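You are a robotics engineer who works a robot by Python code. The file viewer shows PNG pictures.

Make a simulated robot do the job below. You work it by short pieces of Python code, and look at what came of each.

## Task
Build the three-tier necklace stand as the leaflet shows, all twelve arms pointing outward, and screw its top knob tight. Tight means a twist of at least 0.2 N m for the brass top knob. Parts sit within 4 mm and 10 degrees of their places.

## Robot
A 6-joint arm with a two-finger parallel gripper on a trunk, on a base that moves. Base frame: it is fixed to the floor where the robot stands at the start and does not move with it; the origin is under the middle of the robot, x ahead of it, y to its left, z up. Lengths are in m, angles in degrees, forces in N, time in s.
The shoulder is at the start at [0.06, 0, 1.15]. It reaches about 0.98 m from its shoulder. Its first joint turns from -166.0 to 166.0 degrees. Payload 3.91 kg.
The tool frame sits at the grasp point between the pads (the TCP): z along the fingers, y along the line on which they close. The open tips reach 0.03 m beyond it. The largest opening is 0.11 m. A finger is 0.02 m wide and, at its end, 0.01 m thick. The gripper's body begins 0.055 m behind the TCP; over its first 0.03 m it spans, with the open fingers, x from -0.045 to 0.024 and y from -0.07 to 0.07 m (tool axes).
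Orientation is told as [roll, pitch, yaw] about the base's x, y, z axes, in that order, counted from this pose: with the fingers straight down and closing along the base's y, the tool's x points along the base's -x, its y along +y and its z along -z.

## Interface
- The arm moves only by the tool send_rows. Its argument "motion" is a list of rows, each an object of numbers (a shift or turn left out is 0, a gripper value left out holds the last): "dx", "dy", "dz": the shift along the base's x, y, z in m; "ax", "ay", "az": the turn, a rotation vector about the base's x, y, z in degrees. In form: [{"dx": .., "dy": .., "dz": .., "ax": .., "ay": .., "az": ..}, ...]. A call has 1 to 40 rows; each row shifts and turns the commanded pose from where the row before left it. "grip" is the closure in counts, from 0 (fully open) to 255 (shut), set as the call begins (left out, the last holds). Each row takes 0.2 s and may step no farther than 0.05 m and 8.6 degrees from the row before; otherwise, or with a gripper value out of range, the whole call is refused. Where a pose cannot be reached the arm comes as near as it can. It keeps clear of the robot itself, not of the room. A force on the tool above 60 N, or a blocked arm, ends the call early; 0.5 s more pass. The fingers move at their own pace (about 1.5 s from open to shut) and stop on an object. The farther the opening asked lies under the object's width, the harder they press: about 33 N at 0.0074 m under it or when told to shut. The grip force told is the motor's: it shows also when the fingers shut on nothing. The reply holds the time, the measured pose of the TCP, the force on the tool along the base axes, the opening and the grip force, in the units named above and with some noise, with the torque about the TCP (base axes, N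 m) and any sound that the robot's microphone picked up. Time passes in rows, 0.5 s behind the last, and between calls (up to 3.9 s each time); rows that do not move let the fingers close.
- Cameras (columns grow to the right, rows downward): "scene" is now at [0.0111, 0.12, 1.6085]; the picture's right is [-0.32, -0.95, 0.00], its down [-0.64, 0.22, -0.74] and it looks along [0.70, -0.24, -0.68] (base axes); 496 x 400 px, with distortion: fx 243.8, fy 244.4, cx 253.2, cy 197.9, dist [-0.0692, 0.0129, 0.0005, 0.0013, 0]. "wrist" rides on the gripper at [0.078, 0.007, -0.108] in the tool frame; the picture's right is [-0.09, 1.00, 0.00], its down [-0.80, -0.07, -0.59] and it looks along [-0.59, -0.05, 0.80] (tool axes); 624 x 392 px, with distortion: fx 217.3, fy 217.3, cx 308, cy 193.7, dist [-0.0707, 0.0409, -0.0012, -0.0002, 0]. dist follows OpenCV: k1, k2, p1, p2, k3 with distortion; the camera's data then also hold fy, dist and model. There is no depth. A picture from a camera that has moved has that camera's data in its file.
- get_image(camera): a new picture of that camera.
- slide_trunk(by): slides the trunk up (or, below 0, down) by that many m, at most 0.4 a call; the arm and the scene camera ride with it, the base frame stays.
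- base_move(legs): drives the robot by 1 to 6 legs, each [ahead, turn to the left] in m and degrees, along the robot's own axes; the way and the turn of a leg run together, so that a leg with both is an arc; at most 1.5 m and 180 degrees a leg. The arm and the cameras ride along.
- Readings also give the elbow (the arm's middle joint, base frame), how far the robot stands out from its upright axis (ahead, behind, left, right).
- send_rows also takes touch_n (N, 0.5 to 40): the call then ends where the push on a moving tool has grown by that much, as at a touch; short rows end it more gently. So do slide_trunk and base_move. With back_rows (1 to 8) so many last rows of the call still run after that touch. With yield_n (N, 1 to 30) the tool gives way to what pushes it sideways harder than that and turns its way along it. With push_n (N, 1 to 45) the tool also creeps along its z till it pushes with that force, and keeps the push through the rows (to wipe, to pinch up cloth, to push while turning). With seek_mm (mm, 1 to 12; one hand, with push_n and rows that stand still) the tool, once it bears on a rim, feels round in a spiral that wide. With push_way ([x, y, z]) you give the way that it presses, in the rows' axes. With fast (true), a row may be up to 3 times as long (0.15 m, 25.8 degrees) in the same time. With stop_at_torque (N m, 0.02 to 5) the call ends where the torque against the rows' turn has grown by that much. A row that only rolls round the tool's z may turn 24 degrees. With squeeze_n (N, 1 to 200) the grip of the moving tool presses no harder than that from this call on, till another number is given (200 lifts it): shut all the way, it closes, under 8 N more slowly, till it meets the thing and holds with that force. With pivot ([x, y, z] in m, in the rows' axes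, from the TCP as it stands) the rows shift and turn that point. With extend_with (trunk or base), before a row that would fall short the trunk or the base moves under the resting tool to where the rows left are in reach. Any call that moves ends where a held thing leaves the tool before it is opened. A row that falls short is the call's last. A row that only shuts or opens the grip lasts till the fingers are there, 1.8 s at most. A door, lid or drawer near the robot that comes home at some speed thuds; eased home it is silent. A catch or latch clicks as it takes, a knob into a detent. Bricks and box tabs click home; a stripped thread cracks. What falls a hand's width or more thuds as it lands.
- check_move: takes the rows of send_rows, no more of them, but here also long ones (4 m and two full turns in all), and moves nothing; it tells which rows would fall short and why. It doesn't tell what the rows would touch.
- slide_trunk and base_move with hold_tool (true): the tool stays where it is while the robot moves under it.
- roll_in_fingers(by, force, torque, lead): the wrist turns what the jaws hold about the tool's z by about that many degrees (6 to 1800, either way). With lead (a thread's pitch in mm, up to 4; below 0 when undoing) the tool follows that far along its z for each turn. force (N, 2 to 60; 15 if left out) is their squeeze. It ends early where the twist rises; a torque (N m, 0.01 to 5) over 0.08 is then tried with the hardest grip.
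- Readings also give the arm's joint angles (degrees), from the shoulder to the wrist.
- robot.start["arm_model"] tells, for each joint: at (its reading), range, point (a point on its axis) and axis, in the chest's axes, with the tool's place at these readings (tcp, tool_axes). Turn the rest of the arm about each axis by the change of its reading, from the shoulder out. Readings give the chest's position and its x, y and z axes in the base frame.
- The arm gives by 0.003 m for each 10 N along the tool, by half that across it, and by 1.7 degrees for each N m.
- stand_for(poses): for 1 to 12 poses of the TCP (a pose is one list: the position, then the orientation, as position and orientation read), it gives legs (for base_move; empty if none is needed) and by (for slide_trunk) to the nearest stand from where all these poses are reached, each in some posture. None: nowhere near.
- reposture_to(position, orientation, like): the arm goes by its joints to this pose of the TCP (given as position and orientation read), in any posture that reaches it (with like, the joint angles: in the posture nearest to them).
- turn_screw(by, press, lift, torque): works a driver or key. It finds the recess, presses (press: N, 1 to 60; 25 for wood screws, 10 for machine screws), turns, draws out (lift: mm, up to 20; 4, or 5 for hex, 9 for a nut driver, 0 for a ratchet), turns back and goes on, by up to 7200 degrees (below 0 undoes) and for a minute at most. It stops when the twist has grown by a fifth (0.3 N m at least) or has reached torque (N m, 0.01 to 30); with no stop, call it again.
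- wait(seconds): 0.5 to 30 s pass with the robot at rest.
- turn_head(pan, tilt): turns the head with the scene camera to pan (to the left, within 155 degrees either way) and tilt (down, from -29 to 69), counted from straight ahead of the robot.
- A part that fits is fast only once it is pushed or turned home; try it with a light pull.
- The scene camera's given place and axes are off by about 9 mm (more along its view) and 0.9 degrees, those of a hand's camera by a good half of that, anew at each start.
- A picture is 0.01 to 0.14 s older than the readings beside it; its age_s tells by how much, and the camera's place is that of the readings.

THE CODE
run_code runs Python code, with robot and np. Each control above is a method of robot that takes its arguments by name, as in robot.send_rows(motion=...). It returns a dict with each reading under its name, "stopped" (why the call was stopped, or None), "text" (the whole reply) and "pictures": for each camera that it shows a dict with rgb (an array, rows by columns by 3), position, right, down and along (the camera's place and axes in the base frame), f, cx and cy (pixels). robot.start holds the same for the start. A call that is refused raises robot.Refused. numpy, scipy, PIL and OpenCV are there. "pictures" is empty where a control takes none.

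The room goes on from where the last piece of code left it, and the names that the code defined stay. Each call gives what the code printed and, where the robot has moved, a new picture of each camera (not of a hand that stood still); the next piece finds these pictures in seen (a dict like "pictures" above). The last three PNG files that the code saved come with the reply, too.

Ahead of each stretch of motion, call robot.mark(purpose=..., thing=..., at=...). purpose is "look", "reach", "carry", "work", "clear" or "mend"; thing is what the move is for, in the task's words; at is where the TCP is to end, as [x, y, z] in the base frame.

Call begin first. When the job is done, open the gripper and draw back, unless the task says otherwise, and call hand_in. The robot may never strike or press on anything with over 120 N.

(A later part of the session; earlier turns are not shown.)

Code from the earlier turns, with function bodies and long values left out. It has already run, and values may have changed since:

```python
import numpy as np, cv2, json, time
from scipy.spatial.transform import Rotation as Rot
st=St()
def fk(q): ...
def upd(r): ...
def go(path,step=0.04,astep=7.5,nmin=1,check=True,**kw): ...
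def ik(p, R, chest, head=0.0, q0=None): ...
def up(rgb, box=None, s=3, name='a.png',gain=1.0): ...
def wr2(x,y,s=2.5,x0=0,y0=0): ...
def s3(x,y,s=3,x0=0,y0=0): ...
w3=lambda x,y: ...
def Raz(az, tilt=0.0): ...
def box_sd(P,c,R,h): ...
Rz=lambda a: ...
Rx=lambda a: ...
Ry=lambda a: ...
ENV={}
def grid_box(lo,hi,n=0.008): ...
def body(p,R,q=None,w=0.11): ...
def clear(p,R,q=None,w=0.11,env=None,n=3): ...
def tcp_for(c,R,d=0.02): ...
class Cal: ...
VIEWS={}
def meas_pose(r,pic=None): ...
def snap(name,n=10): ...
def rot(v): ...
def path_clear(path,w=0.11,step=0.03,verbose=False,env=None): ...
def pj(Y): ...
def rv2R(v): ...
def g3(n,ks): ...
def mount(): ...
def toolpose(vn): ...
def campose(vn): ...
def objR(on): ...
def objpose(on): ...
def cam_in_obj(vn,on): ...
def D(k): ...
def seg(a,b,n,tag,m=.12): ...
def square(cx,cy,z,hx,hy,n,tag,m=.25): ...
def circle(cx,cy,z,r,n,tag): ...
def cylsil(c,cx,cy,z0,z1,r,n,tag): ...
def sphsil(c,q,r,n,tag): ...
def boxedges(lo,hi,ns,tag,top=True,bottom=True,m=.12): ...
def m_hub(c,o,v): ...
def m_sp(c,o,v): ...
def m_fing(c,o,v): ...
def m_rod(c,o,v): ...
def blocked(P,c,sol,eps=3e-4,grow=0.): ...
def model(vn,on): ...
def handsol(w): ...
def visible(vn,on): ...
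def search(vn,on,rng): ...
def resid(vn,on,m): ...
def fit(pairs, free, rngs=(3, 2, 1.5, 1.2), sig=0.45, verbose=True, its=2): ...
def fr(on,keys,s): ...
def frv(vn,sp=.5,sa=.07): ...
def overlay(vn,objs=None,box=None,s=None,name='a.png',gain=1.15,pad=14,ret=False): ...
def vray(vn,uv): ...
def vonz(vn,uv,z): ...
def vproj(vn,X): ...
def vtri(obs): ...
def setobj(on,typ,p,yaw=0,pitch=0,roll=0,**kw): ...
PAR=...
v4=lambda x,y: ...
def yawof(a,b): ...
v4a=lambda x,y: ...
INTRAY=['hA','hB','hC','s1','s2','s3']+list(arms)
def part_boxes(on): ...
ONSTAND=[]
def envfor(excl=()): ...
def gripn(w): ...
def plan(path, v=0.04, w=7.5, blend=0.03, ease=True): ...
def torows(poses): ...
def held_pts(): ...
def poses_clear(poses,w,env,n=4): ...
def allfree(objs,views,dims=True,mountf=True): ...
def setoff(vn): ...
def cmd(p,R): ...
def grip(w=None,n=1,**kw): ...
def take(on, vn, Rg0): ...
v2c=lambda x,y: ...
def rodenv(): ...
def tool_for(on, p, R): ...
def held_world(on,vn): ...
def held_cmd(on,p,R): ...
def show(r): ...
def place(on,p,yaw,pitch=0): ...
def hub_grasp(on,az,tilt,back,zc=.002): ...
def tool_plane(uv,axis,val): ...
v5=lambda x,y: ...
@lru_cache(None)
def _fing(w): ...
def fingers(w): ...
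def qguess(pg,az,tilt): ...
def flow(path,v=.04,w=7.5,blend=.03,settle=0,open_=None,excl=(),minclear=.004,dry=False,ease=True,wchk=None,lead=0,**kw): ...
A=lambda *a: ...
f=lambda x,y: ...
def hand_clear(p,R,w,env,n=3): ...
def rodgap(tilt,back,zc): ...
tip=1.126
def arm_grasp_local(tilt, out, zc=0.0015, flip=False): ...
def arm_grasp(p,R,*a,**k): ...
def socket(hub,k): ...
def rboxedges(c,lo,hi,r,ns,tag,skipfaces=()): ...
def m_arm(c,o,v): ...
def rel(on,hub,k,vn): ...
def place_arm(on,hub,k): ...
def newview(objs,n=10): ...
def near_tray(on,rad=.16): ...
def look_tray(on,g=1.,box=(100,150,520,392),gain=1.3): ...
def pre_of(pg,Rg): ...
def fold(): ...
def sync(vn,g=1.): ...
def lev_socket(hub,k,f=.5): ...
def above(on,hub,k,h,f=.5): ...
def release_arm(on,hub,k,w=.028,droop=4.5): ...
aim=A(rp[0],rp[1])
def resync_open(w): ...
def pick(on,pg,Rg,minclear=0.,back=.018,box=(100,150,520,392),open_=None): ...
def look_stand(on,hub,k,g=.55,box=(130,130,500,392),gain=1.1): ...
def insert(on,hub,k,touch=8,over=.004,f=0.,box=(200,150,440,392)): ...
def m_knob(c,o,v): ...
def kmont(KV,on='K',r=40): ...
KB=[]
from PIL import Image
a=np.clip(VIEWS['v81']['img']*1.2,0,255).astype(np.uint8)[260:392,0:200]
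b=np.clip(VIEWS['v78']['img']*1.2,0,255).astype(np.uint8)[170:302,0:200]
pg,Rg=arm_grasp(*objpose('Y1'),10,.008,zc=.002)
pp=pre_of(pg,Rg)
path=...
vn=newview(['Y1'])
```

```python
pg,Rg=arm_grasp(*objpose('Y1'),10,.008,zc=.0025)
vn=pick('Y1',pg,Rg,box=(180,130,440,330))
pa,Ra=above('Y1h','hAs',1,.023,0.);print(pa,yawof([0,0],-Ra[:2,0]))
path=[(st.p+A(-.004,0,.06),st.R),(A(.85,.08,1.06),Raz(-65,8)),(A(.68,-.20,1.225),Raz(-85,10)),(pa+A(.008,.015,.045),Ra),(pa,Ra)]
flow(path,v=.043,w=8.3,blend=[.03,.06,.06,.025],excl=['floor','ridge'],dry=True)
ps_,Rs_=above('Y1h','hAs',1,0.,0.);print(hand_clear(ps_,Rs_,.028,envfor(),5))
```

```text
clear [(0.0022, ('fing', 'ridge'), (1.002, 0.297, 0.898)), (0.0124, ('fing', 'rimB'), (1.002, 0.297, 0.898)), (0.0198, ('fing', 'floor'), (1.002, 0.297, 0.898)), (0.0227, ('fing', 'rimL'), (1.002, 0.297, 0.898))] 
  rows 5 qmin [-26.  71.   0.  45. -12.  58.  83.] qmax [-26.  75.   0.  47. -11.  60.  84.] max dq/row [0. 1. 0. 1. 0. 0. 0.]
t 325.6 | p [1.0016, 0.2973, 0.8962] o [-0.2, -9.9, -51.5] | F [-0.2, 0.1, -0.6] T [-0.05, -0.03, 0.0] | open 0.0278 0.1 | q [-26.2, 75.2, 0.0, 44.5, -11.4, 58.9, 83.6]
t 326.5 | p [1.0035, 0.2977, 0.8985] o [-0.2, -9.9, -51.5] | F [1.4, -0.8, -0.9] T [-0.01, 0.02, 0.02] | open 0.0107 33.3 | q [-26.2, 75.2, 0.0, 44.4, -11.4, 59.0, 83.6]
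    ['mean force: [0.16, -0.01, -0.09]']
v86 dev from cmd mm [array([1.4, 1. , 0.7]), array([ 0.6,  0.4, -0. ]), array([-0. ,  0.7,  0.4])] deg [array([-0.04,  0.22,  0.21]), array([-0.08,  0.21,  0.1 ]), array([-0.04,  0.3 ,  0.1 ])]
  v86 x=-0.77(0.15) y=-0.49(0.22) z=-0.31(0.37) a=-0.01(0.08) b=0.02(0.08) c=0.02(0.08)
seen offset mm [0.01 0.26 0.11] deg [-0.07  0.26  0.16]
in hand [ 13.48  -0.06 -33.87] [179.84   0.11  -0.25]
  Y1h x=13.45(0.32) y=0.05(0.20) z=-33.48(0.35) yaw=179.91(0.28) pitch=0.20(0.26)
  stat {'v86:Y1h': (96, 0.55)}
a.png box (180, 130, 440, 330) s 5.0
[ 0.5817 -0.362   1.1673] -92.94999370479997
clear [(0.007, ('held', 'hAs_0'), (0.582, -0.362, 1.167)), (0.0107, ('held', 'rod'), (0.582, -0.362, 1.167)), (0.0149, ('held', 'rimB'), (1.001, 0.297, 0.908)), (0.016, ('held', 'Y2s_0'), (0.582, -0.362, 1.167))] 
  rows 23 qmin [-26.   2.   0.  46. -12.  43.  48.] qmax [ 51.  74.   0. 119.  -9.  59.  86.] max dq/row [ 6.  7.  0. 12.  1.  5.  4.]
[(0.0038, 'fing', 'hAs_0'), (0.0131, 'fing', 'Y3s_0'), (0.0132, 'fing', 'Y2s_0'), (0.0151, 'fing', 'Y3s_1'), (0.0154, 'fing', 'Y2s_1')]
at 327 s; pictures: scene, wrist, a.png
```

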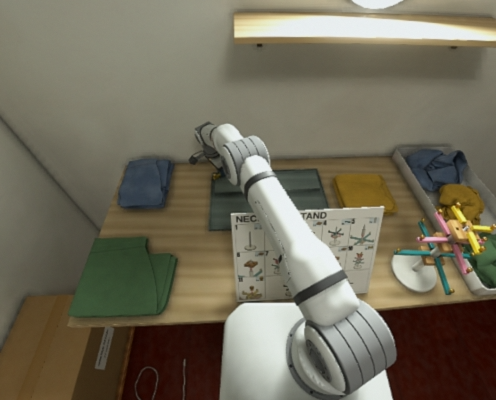

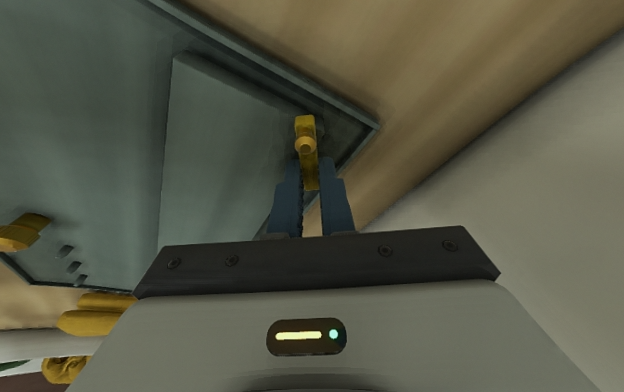

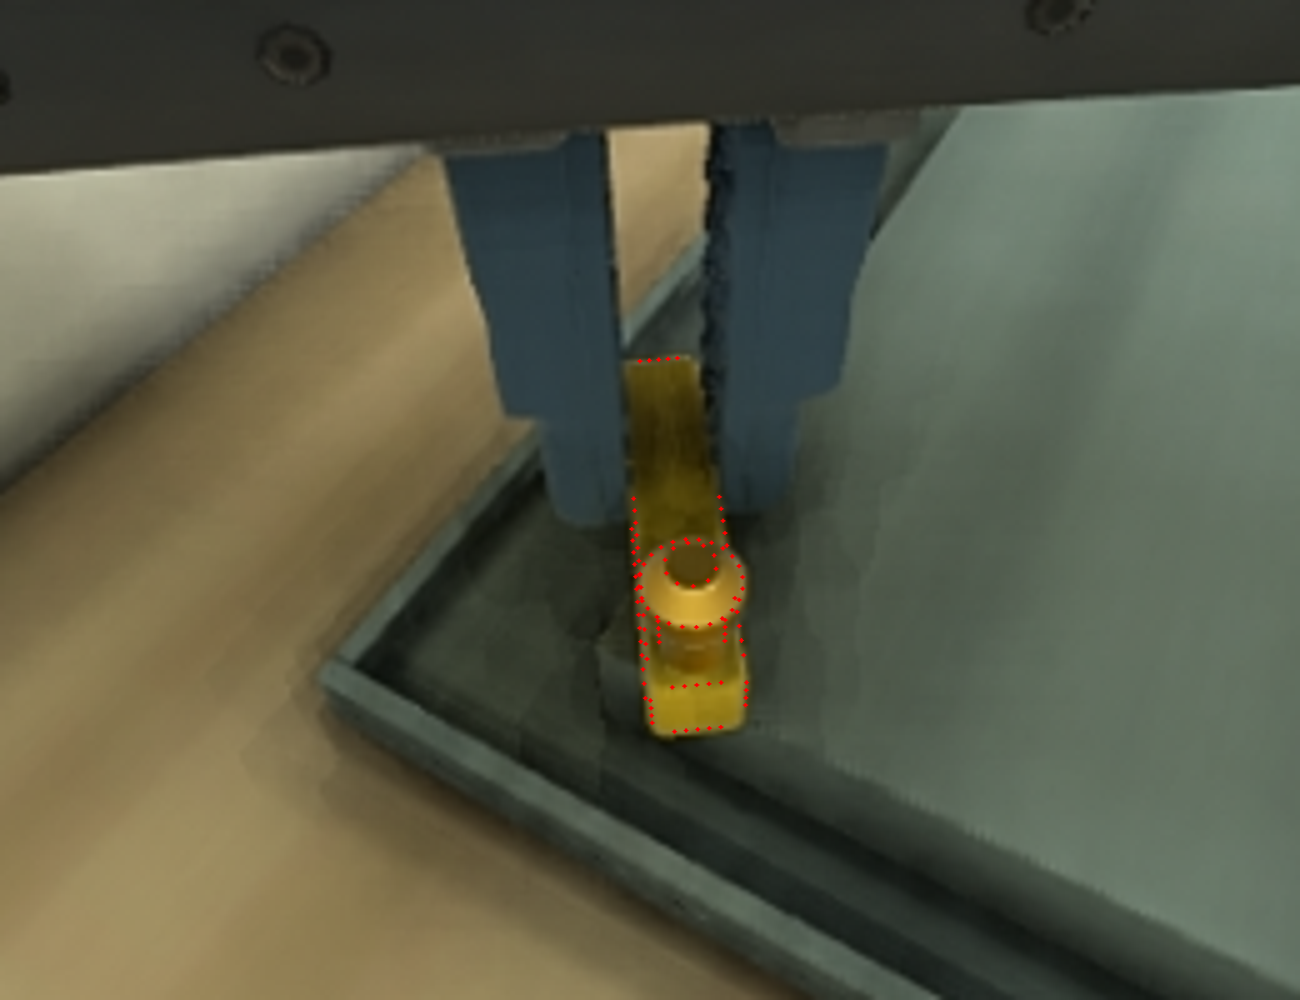

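```python
path[0]=(st.p+A(0,0,.065),st.R)
robot.mark(purpose='carry',thing='yellow arm',at=ps_.tolist())
flow(path,v=.043,w=8.3,blend=[.028,.06,.06,.025],excl=['floor','ridge'],settle=3,minclear=.006)
vn=look_stand('Y1h','hAs',1,box=(150,150,470,392),gain=1.0)
```

```text
clear [(0.007, ('held', 'hAs_0'), (0.582, -0.362, 1.167)), (0.0107, ('held', 'rod'), (0.582, -0.362, 1.167)), (0.0142, ('held', 'rimB'), (1.002, 0.297, 0.908)), (0.016, ('held', 'Y2s_0'), (0.582, -0.362, 1.167))] 
  rows 23 qmin [-26.   2.   0.  46. -12.  43.  48.] qmax [ 51.  74.   0. 119.  -9.  61.  86.] max dq/row [ 6.  8.  0. 13.  1.  5.  4.]
t 331.8 | p [0.5814, -0.3627, 1.1665] o [0.1, -10.0, -93.0] | F [-0.3, 0.0, 0.6] T [-0.03, -0.01, 0.0] | open 0.0107 33.0 | q [51.3, 10.2, 0.0, 118.7, -9.5, 44.0, 48.2]
    ['mean force: [0.31, -0.1, 0.24]']
v87 dev from cmd mm [array([-0.3, -0.7, -0.8]), array([-0.6, -1. , -1.2]), array([ 0.4,  0.1, -1.8])] deg [array([-0.19, -0.09, -0.03]), array([-0.15, -0.04, -0.11]), array([-0.06, -0.12, -0.03])]
  v87 x=-0.17(0.23) y=-0.14(0.26) z=0.12(0.35) a=-0.00(0.05) b=-0.01(0.05) c=0.01(0.07)
  hAs x=580.11(0.28) y=-395.39(0.34) z=1110.82(0.28) yaw=-3.85(0.82) pitch=-0.33(0.91) roll=-0.28(0.84)
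  Y1h x=13.43(0.19) y=-0.01(0.15) z=-33.45(0.22) yaw=179.91(0.19) pitch=0.19(0.20)
  stat {'v87:rod': (52, 0.14), 'v87:hCs': (32, 0.43), 'v87:hBs': (33, 0.71), 'v87:hAs': (33, 0.29), 'v87:Y1h': (86, 0.53)}
seen offset mm [-0.34 -0.67 -1.11] deg [-0.14 -0.1  -0.05]
peg tip in socket frame mm [-0.72  0.62  6.04] ypr [ 0.76 -0.15  0.23]
a.png box (150, 150, 470, 392) s 4.132
at 332 s; pictures: scene, wrist, a.png
```

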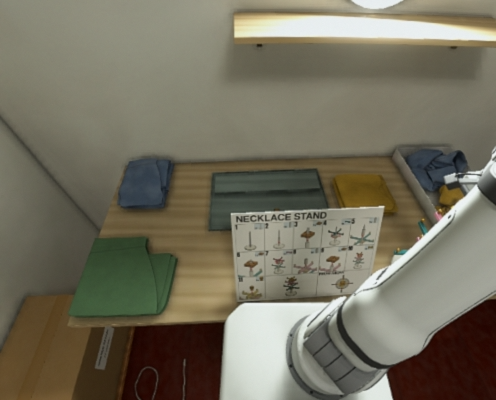

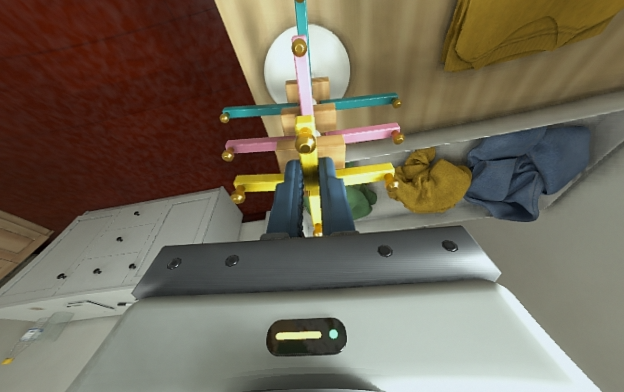

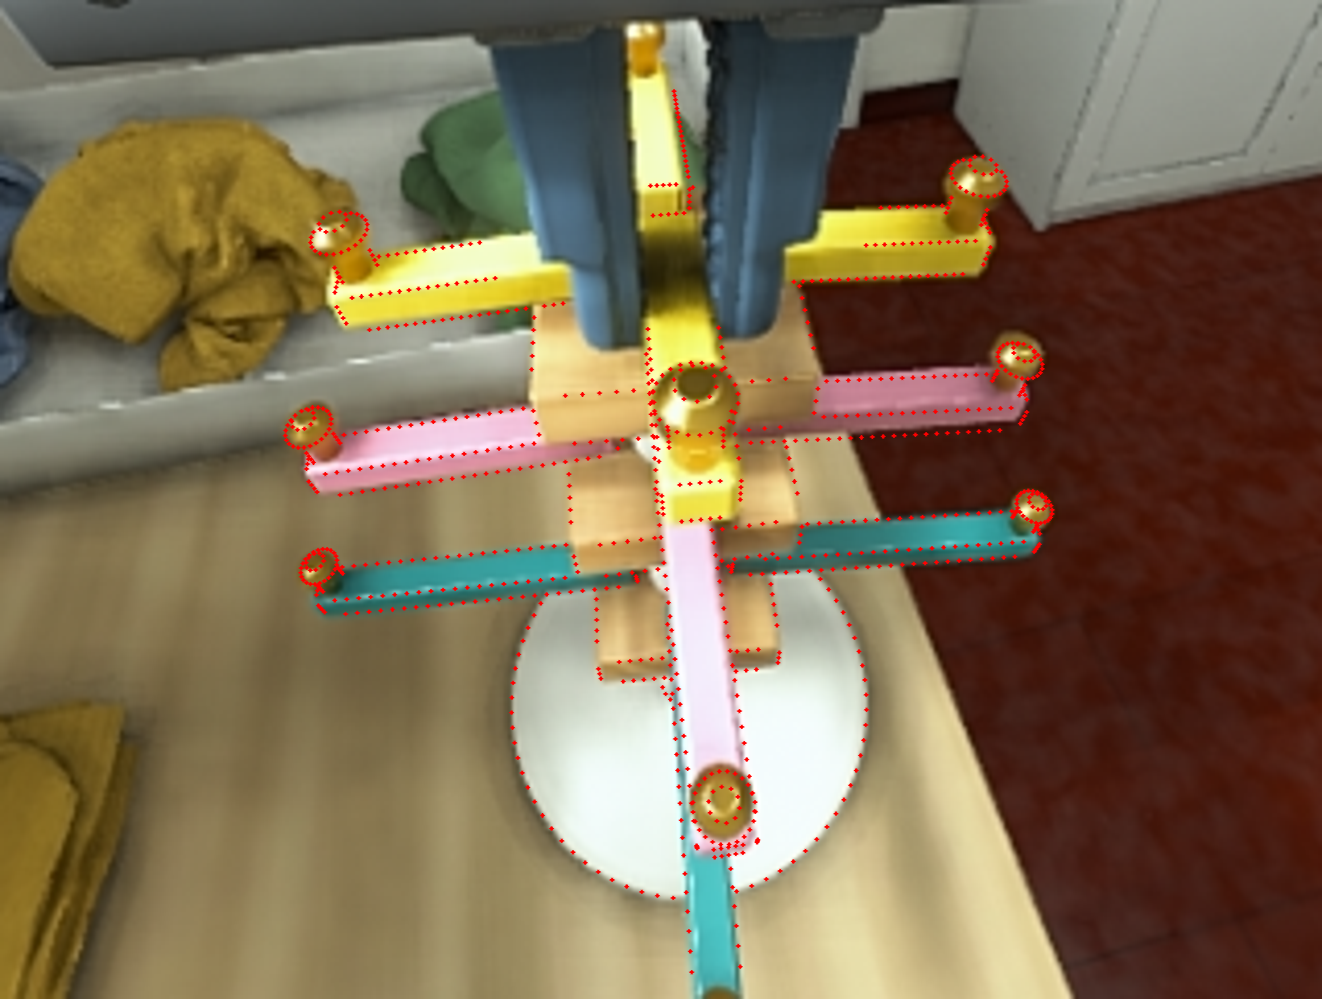

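```python
PAR['hAs.yaw']=-3.4
vn=insert('Y1h','hAs',1,box=(170,150,450,392))
```

```text
t 334.4 | p [0.5813, -0.3613, 1.1449] o [0.1, -10.3, -93.6] | F [0.1, 0.4, 0.3] T [-0.01, -0.03, 0.0] | open 0.0107 33.0 | q [51.0, 11.9, 0.0, 120.4, -10.5, 40.6, 50.2]
    ["stopped in row 9: the force on the tool changed by as much as was asked; the commanded pose now lies on the row's line, as far along as the tool got"]
v88 dev from cmd mm [array([-0.8,  0.8,  0.1]), array([-0.2,  0.7, -0.1]), array([-0.9,  0.4, -0.5])] deg [array([-0.49, -0.07, -0.27]), array([-0.36, -0.06, -0.31]), array([-0.4 , -0.15, -0.32])]
  v88 x=-0.05(0.15) y=-0.14(0.25) z=0.45(0.29) a=0.02(0.05) b=-0.07(0.04) c=0.00(0.07)
  Y1h x=13.42(0.16) y=0.05(0.14) z=-33.43(0.17) yaw=179.91(0.20) pitch=0.25(0.19)
peg tip in socket frame mm [  0.22   0.7  -14.95] ypr [-0.3   0.17  0.14]
a.png box (170, 150, 450, 392) s 4.132
at 334 s; pictures: scene, wrist, a.png
```

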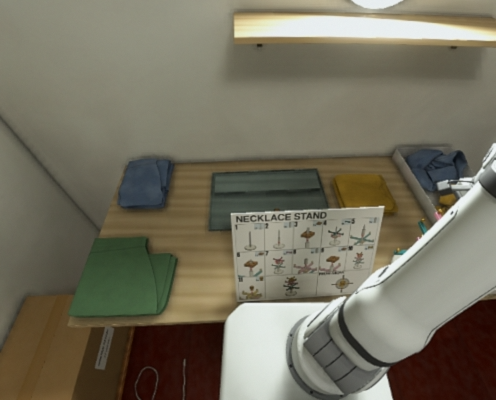

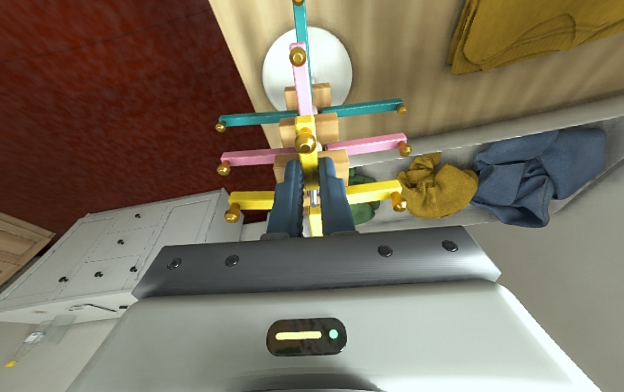

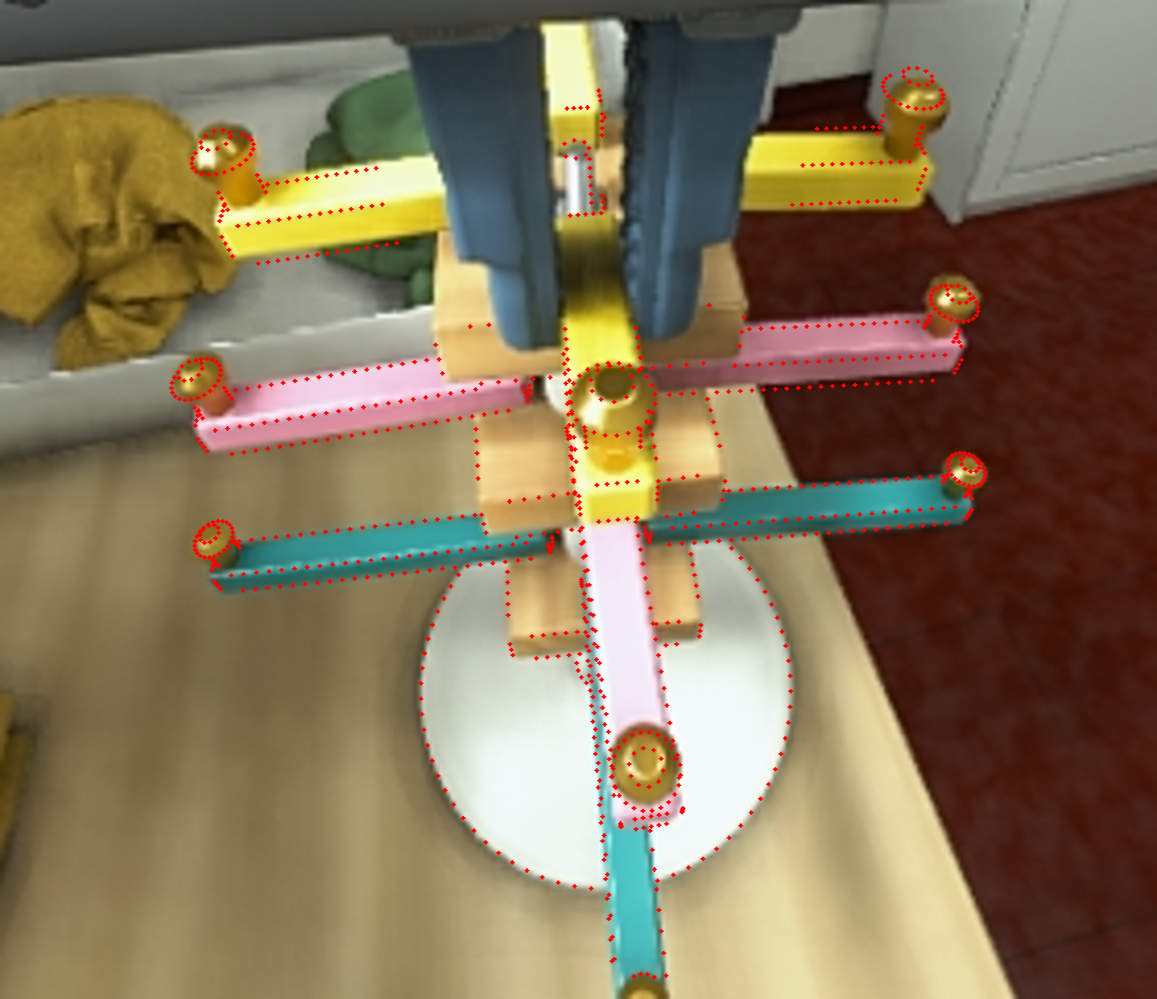

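```python
robot.mark(purpose='clear',thing='yellow arm',at=[.585,-.35,1.20])
release_arm('Y1','hAs',1)
for k in KB: ENV.pop(k)
INTRAY.append('K')
fit([(v,'K') for v in ['v69','v70','v73','v74','v53','v54']],fr('K','x y',1.),rngs=(2,1.5,1.2))
pk=objpose('K')[0];Rg=Raz(-5,0);pg=pk+A(0,0,.015);pp=pg+A(0,0,.034);print(pg,pp)
path=[(st.p-st.R[:,2]*.05+A(0,0,.005),st.R),(A(.70,-.24,1.205),Raz(-68,5)),(A(.80,-.06,1.11),Raz(-32,0)),(pp+A(0,-.01,.06),Rg),(pp,Rg)]
flow(path,v=.045,w=8.3,blend=[.02,.06,.06,.04],excl=['Y1s','hAs'],dry=True,wchk=.046)
flow(path+[(pg,Rg)],v=.045,w=8.3,blend=[.02,.06,.06,.04,.001],excl=['rod','K']+ONSTAND,dry=True,wchk=.046)
```

```text
t 334.9 | p [0.5814, -0.3614, 1.1447] o [0.1, -9.7, -93.7] | F [0.0, 0.6, 0.2] T [0.06, 0.02, 0.0] | open 0.028 0.0 | q [51.2, 12.0, 0.0, 120.1, -9.9, 41.0, 49.5]
    ['mean force: [0.11, 0.05, 0.21]']
  K x=804.97(0.03) y=65.21(0.03)
  stat {'v69:K': (58, 0.56), 'v70:K': (61, 0.31), 'v73:K': (79, 0.24), 'v74:K': (84, 0.62), 'v53:K': (59, 0.3), 'v54:K': (70, 0.31)}
[0.805  0.0652 0.8955] [0.805  0.0652 0.9295]
clear [(0.0162, ('fing', 'Y2s_0'), (0.582, -0.36, 1.156)), (0.0162, ('fing', 'Y3s_0'), (0.582, -0.36, 1.156)), (0.0227, ('fing', 'rod'), (0.582, -0.36, 1.156)), (0.0232, ('fing', 'K_1'), (0.805, 0.065, 0.93))] 
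  rows 16 qmin [ -8.   7.   0. 112. -10.  25.  11.] qmax [ 51.  42.   0. 120.   0.  53.  49.] max dq/row [5. 5. 0. 2. 1. 5. 4.]
clear [(0.0188, ('fing', 'floor'), (0.805, 0.065, 0.896)), (0.034, ('fing', 'rimF'), (0.805, 0.065, 0.896)), (0.0483, ('cam', 'leaflet'), (0.804, 0.023, 1.023)), (0.0503, ('fing', 'leaflet'), (0.724, -0.196, 1.181))] 
  rows 17 qmin [ -8.   7.   0. 112. -10.  22.  11.] qmax [ 51.  47.   0. 120.   0.  53.  49.] max dq/row [5. 5. 0. 2. 1. 5. 4.]
at 335 s; pictures: scene, wrist
```

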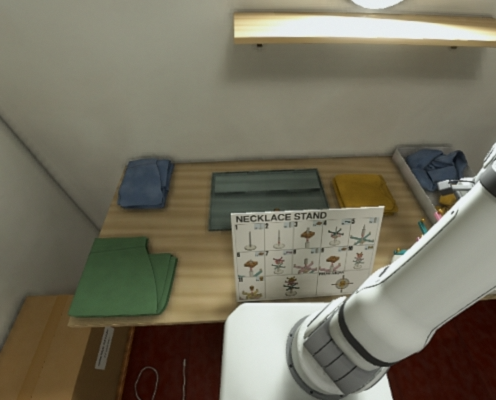

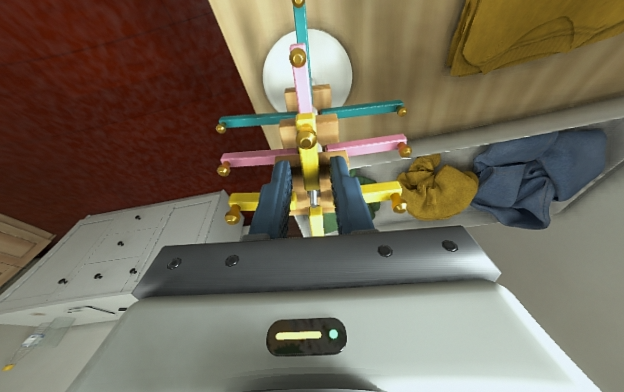

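```python
robot.mark(purpose='reach',thing='brass top knob',at=pg.tolist())
flow(path,v=.045,w=8.3,blend=[.02,.06,.06,.04],excl=['Y1s','hAs'],settle=3,open_=.046)
vn=look_tray('K',g=.6,box=(200,150,420,330))
```

```text
clear [(0.0162, ('fing', 'Y2s_0'), (0.582, -0.36, 1.156)), (0.0162, ('fing', 'Y3s_0'), (0.582, -0.36, 1.156)), (0.0227, ('fing', 'rod'), (0.582, -0.36, 1.156)), (0.0232, ('fing', 'K_1'), (0.805, 0.065, 0.93))] 
  rows 16 qmin [ -8.   7.   0. 112. -10.  25.  11.] qmax [ 51.  42.   0. 120.   0.  53.  49.] max dq/row [5. 5. 0. 2. 1. 5. 4.]
t 338.8 | p [0.8065, 0.0665, 0.929] o [-0.1, -0.1, -4.7] | F [0.1, 0.0, 0.4] T [-0.03, -0.01, 0.01] | open 0.0457 0.1 | q [-7.7, 42.6, 0.0, 112.3, -0.2, 24.9, 12.6]
    ['mean force: [0.15, 0.24, 0.03]']
v89 dev from cmd mm [array([ 1.5,  1.3, -0.5]), array([ 1.5,  0.3, -0.7]), array([ 1.8,  1.4, -1. ])] deg [array([-0.11, -0.09,  0.3 ]), array([-0.06, -0.21,  0.29]), array([0.01, 0.1 , 0.39])]
  v89 x=-0.59(0.23) y=-0.85(0.12) z=-0.32(0.46) a=-0.02(0.10) b=-0.00(0.10) c=0.00(0.10)
  stat {'v89:K': (77, 0.28)}
seen offset mm [ 1.03  0.21 -1.02] deg [-0.07 -0.07  0.33]
a.png box (200, 150, 420, 330) s 5.556
at 339 s; pictures: scene, wrist, a.png
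```

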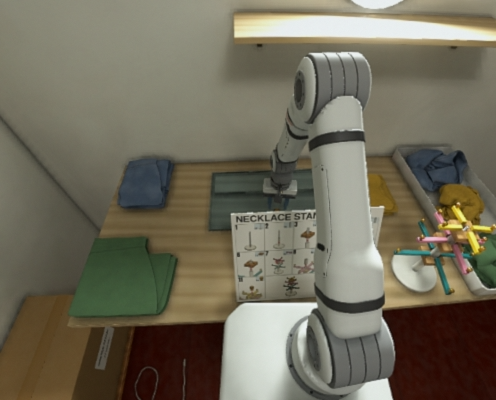

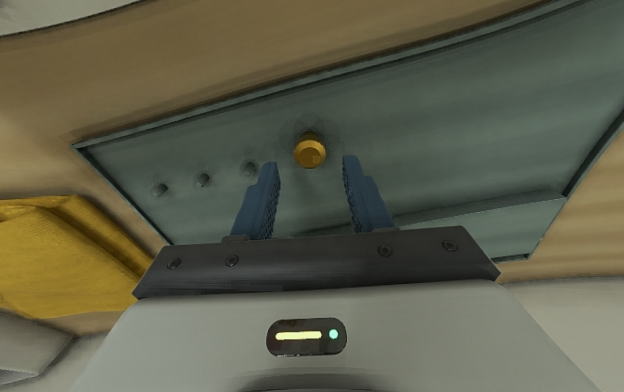

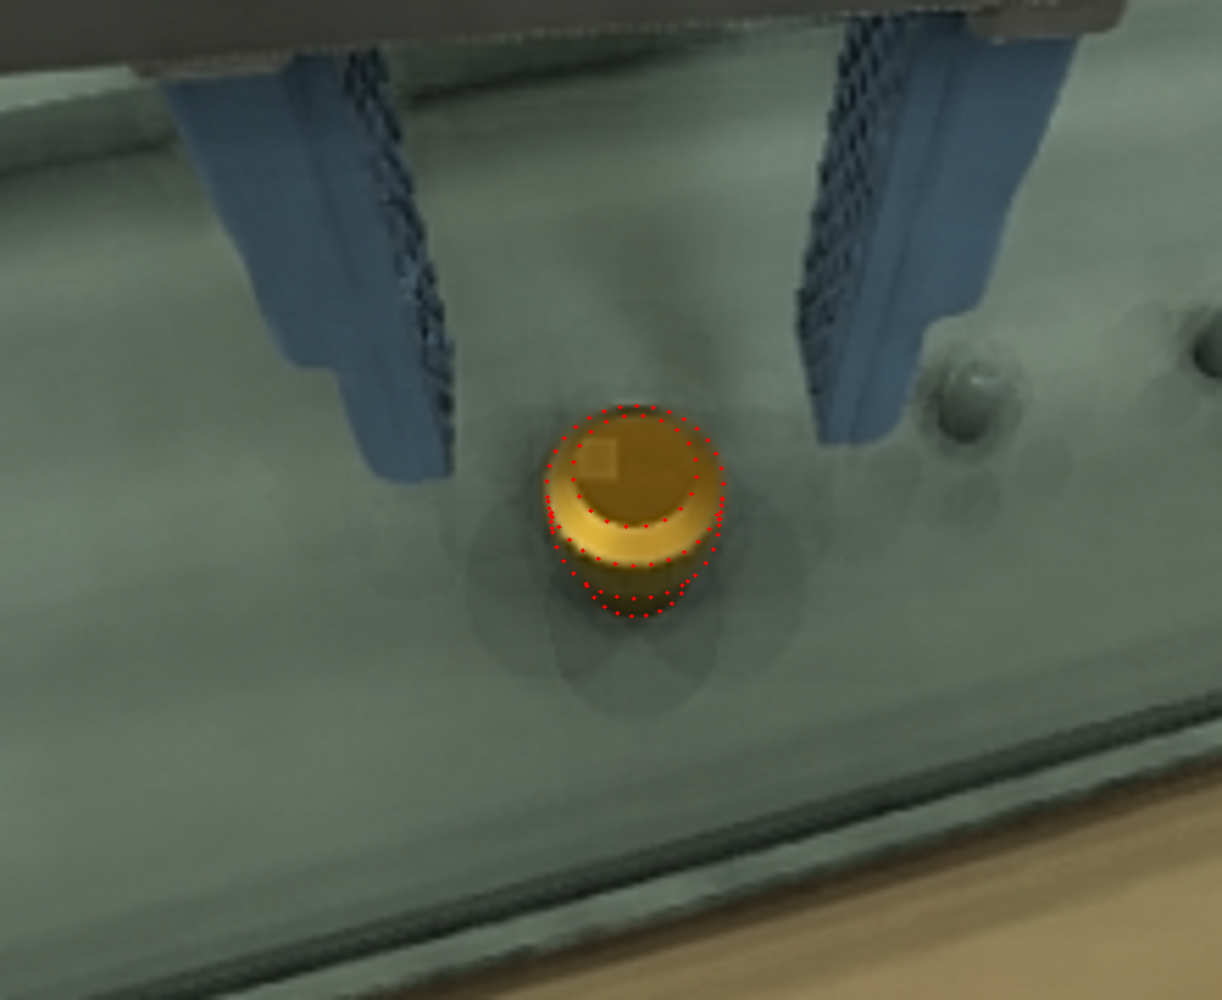

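```python
vn=pick('K',pg,Rg,back=.018,box=(220,150,400,300))
```

```text
clear [(0.0188, ('fing', 'floor'), (0.805, 0.065, 0.896)), (0.034, ('fing', 'rimF'), (0.805, 0.065, 0.896)), (0.06, ('cam', 'leaflet'), (0.805, 0.065, 0.926)), (0.0844, ('cam', 'strutL'), (0.805, 0.065, 0.896))] 
  rows 5 qmin [ -8.  43.   0. 112.  -0.  22.  13.] qmax [ -8.  47.   0. 112.   0.  25.  13.] max dq/row [0. 1. 0. 0. 0. 1. 0.]
t 340.6 | p [0.8038, 0.0663, 0.8958] o [-0.1, -0.1, -4.7] | F [-0.4, -0.7, 0.4] T [0.01, -0.03, 0.02] | open 0.0457 0.0 | q [-7.7, 46.7, 0.0, 111.7, -0.2, 21.5, 12.7]
t 341.4 | p [0.804, 0.0663, 0.8961] o [-0.1, -0.1, -4.7] | F [0.1, 0.1, -0.1] T [-0.01, 0.05, -0.03] | open 0.0251 32.8 | q [-7.7, 46.7, 0.0, 111.6, -0.2, 21.6, 12.7]
    ['mean force: [-0.08, -0.33, -0.2]']
v90 dev from cmd mm [array([-1. ,  1.1,  0.6]), array([0.4, 0.1, 0.5]), array([0.7, 1.1, 0.8])] deg [array([-0.11, -0.09,  0.3 ]), array([-0.06, -0.11,  0.19]), array([-0.12,  0.03,  0.34])]
  v90 x=0.04(0.23) y=-0.81(0.13) z=0.06(0.39) a=-0.01(0.08) b=-0.01(0.08) c=-0.00(0.08)
seen offset mm [-0.08  0.04  0.69] deg [-0.1  -0.06  0.28]
in hand [  0.07  -0.01 -15.69] [4.72 0.06 0.1 ]
  Kh x=0.04(0.23) y=0.06(0.12) z=-15.66(0.39) yaw=4.72(0.40) pitch=0.29(0.32)
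  stat {'v90:Kh': (58, 0.39)}
a.png box (220, 150, 400, 300) s 6.667
at 341 s; pictures: scene, wrist, a.png
```

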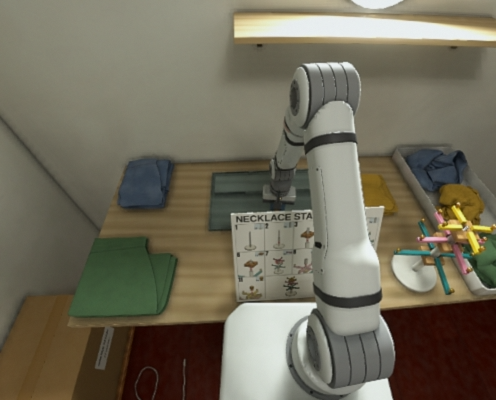

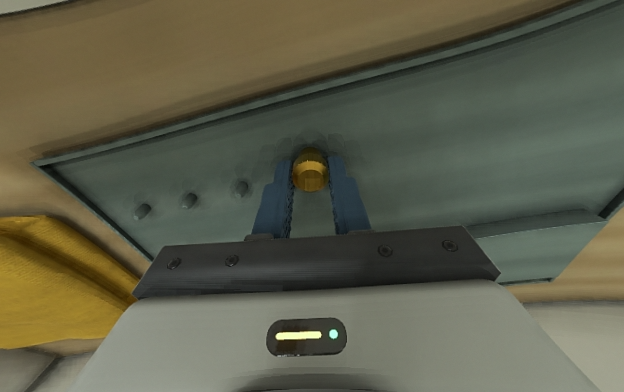

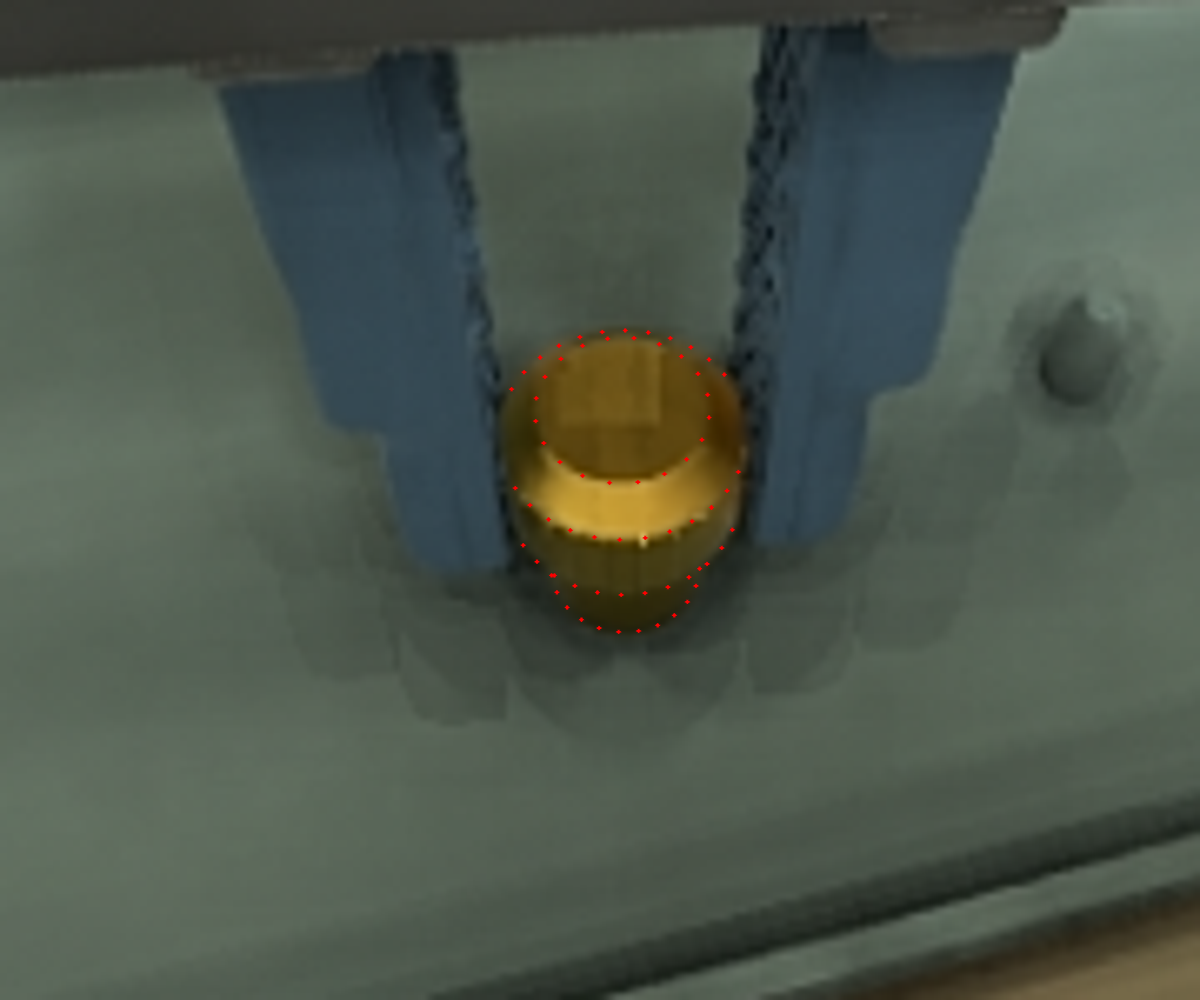

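```python
KH=.034;KZ=.0157
Ra=Raz(90,0);pa=A(aim[0]+.0001,aim[1]-.0001,tip+.008+KH+KZ);print(pa)
path=[(st.p+A(0,0,.085),st.R),(A(.79,-.10,1.12),Raz(28,0)),(A(.68,-.31,1.235),Raz(68,0)),(pa+A(.008,.006,.028),Ra),(pa,Ra)]
robot.mark(purpose='carry',thing='brass top knob',at=[.58,-.3953,1.165])
flow(path,v=.045,w=8.3,blend=[.04,.06,.06,.02],excl=['floor'],settle=4,minclear=.006)
vn=newview(['rod']+ONSTAND+['Kh'],14)
fit([(vn,o) for o in ['rod','hAs','hBs','hCs','Kh']],{**frv(vn,.5),**fr('Kh','x y z',.25),**fr('Kh','pitch',.4),**fr('hBs','yaw',1.5),**fr('hAs','yaw',1.5),**fr('hAs','x y',.3)},rngs=(3,2,1.5,1.2))
pw,Rw=held_world('Kh',vn);print('bottom',((pw-Rw[:,2]*KH-A(aim[0],aim[1],tip))*1e3).round(2),Rot.from_matrix(Rw).as_euler('ZYX',degrees=True).round(2))
sync(vn,.6)
overlay(vn,name='a.png',box=(190,170,440,370),gain=1.0)
```

```text
[ 0.5801 -0.3953  1.1837]
clear [(0.0076, ('held', 'rod'), (0.58, -0.395, 1.184)), (0.0122, ('held', 'Y3s_0'), (0.58, -0.395, 1.184)), (0.0122, ('held', 'Y4s_0'), (0.58, -0.395, 1.184)), (0.0127, ('held', 'Y1s_0'), (0.58, -0.395, 1.184))] 
  rows 17 qmin [  -8.   12.    0.  105.   -0.   23. -147.] qmax [ 57.  45.   0. 114.  -0.  63.  13.] max dq/row [ 5.  6.  0.  3.  0.  5. 14.]
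t 345.7 | p [0.5784, -0.3947, 1.1841] o [0.0, 0.2, 89.8] | F [-0.2, -0.1, -1.5] T [-0.02, 0.0, -0.05] | open 0.0251 32.4 | q [56.7, 15.0, 0.0, 108.2, -0.2, 56.6, -146.4]
    ['mean force: [0.08, -0.16, -1.31]']
v91 dev from cmd mm [array([-1.7,  0.6,  0.4]), array([-1.5,  1.3,  0.9]), array([-1.4, -0.1,  1.5])] deg [array([-0.2,  0. , -0.2]), array([-0.25,  0.03, -0.18]), array([-0.39,  0.12, -0.12])]
  v91 x=0.01(0.23) y=-0.12(0.23) z=0.15(0.40) a=-0.07(0.05) b=-0.00(0.04) c=0.00(0.07)
  Kh x=0.05(0.13) y=0.06(0.07) z=-15.67(0.20) pitch=0.63(0.26)
  hBs yaw=-1.88(0.72)
  hAs yaw=-3.52(0.51) x=580.16(0.20) y=-395.48(0.20)
  stat {'v91:rod': (44, 0.12), 'v91:hAs': (45, 0.27), 'v91:hBs': (26, 0.46), 'v91:hCs': (24, 0.2), 'v91:Kh': (59, 0.22)}
bottom [-1.61 -0.28  9.03] [94.56  0.97  0.18]
seen offset mm [-1.58  0.45  0.99] deg [-0.35  0.05 -0.17]
a.png box (190, 170, 440, 370) s 5.0
at 346 s; pictures: scene, wrist, a.png
```

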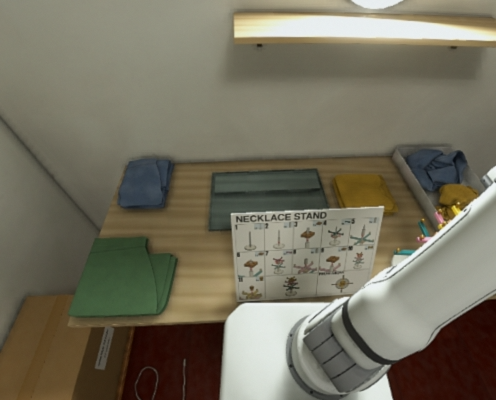

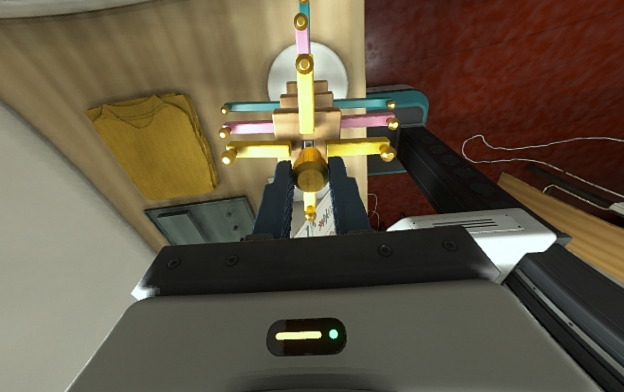

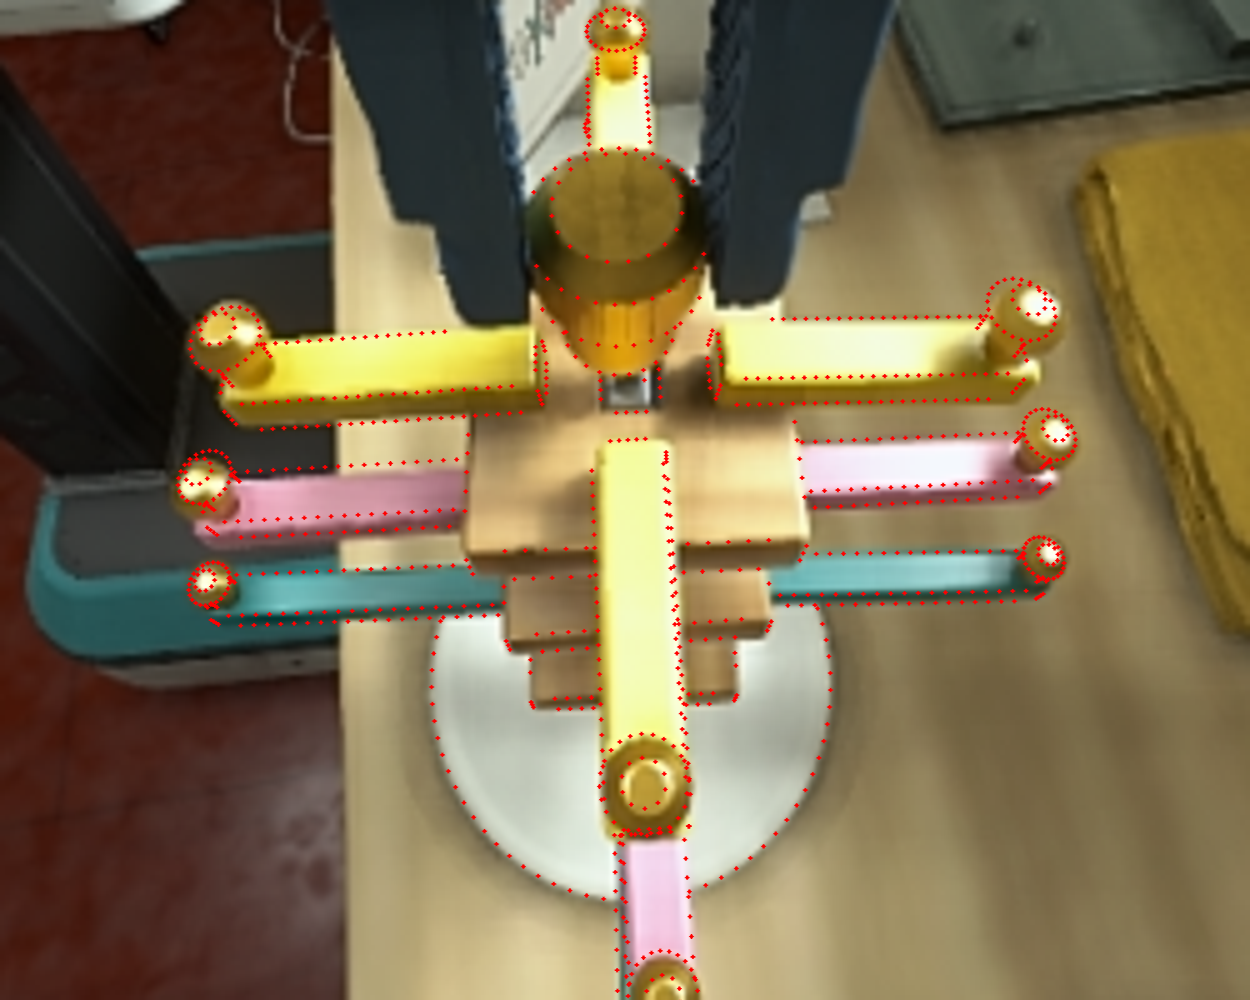

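```python
sync(vn,.35)
c0=A(aim[0]+.0001,aim[1]-.0001,0)
r=flow([(c0+A(0,0,tip+.002+KH+KZ),Ra),(c0+A(0,0,1.110+KH+KZ),Ra)],v=.002,blend=0,ease=False,touch_n=4,minclear=None)
print(r['text'])
def look_knob(free=True,n=10,box=(190,150,440,370)):
    vn=newview(['rod']+ONSTAND+['Kh'],n)
    fit([(vn,o) for o in ['rod','hAs','hBs','hCs','Kh']],{**frv(vn,.5),**fr('Kh','x y z',.25),**fr('Kh','pitch',.4),**fr('hBs','yaw',1.5),**fr('hAs','yaw',1.5),**fr('hCs','yaw',1.5)},rngs=(3,2,1.5,1.2))
    pw,Rw=held_world('Kh',vn);print('bottom over hub top',((pw-Rw[:,2]*KH-A(aim[0],aim[1],1.1110))*1e3).round(2),'axis',np.degrees(Rw[:2,2]).round(2),'tool',toolpose(vn)[0],np.degrees(-toolpose(vn)[1][:2,2]).round(2))
    overlay(vn,name='a.png',box=box,gain=1.0);return vn
vn=look_knob()
```

```text
seen offset mm [-0.63  0.18  0.4 ] deg [-0.14  0.02 -0.07]
t 347.4 | p [0.5816, -0.3958, 1.1758] o [0.0, -0.2, 89.8] | F [-0.3, -1.1, 1.6] T [-0.01, 0.03, 0.02] | open 0.0251 33.0 | q [56.6, 16.1, 0.0, 108.0, 0.1, 56.1, -146.5]
    ["stopped in row 6: the force on the tool changed by as much as was asked; the commanded pose now lies on the row's line, as far along as the tool got"]
t: 347.4
position: [0.5816, -0.3958, 1.1758]
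orientation: [0.0, -0.2, 89.8]
ft_force: [-0.3, -1.1, 1.6]
torque: [-0.01, 0.03, 0.02]
opening: 0.0251
gripper_force: 33.0
joint angles: [56.6, 16.1, 0.0, 108.0, 0.1, 56.1, -146.5]
elbow: [0.4004, -0.1242, 1.5586]
joints allow a turn about the tool's z of: [320.0, -20.0]
trunk travel left (down, up): [-0.609, 0.001]
robot x, y, heading: [0.2601, -0.0005, 0.0]
stands out: [0.377, 0.26, 0.263, 0.499]
chest position: [0.2603, 0.0004, 1.1841]
chest axes: [[1.0, 0.0006, 0.0], [-0.0006, 1.0, 0.0], [0.0, 0.0, 1.0]]
head pan, tilt: [0.0, 52.0]
stopped in row 6: the force on the tool changed by as much as was asked; the commanded pose now lies on the row's line, as far along as the tool got
v92 dev from cmd mm [array([ 1.5, -0.5, -0.3]), array([ 1.6, -0.3,  0.5]), array([2.2, 0.5, 0.1])] deg [array([ 0.2, -0. , -0.2]), array([ 0.22,  0.04, -0.15]), array([ 0.11, -0.  , -0.31])]
  v92 x=-0.31(0.18) y=-0.34(0.19) z=0.22(0.37) a=-0.07(0.04) b=0.04(0.04) c=-0.00(0.07)
  Kh x=0.11(0.13) y=0.06(0.08) z=-15.69(0.20) pitch=0.70(0.26)
  hBs yaw=-2.24(0.66)
  hAs yaw=-3.34(0.51)
  hCs yaw=-3.13(0.72)
  stat {'v92:rod': (43, 0.1), 'v92:hAs': (40, 0.33), 'v92:hBs': (27, 0.35), 'v92:hCs': (24, 0.35), 'v92:Kh': (64, 0.24)}
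bottom over hub top [ 1.36 -0.83 15.68] axis [0.1 0.6] tool [ 0.5815 -0.3958  1.1764] [ 0.06 -0.11]
a.png box (190, 150, 440, 370) s 4.545
at 347 s; pictures: scene, wrist, a.png
```

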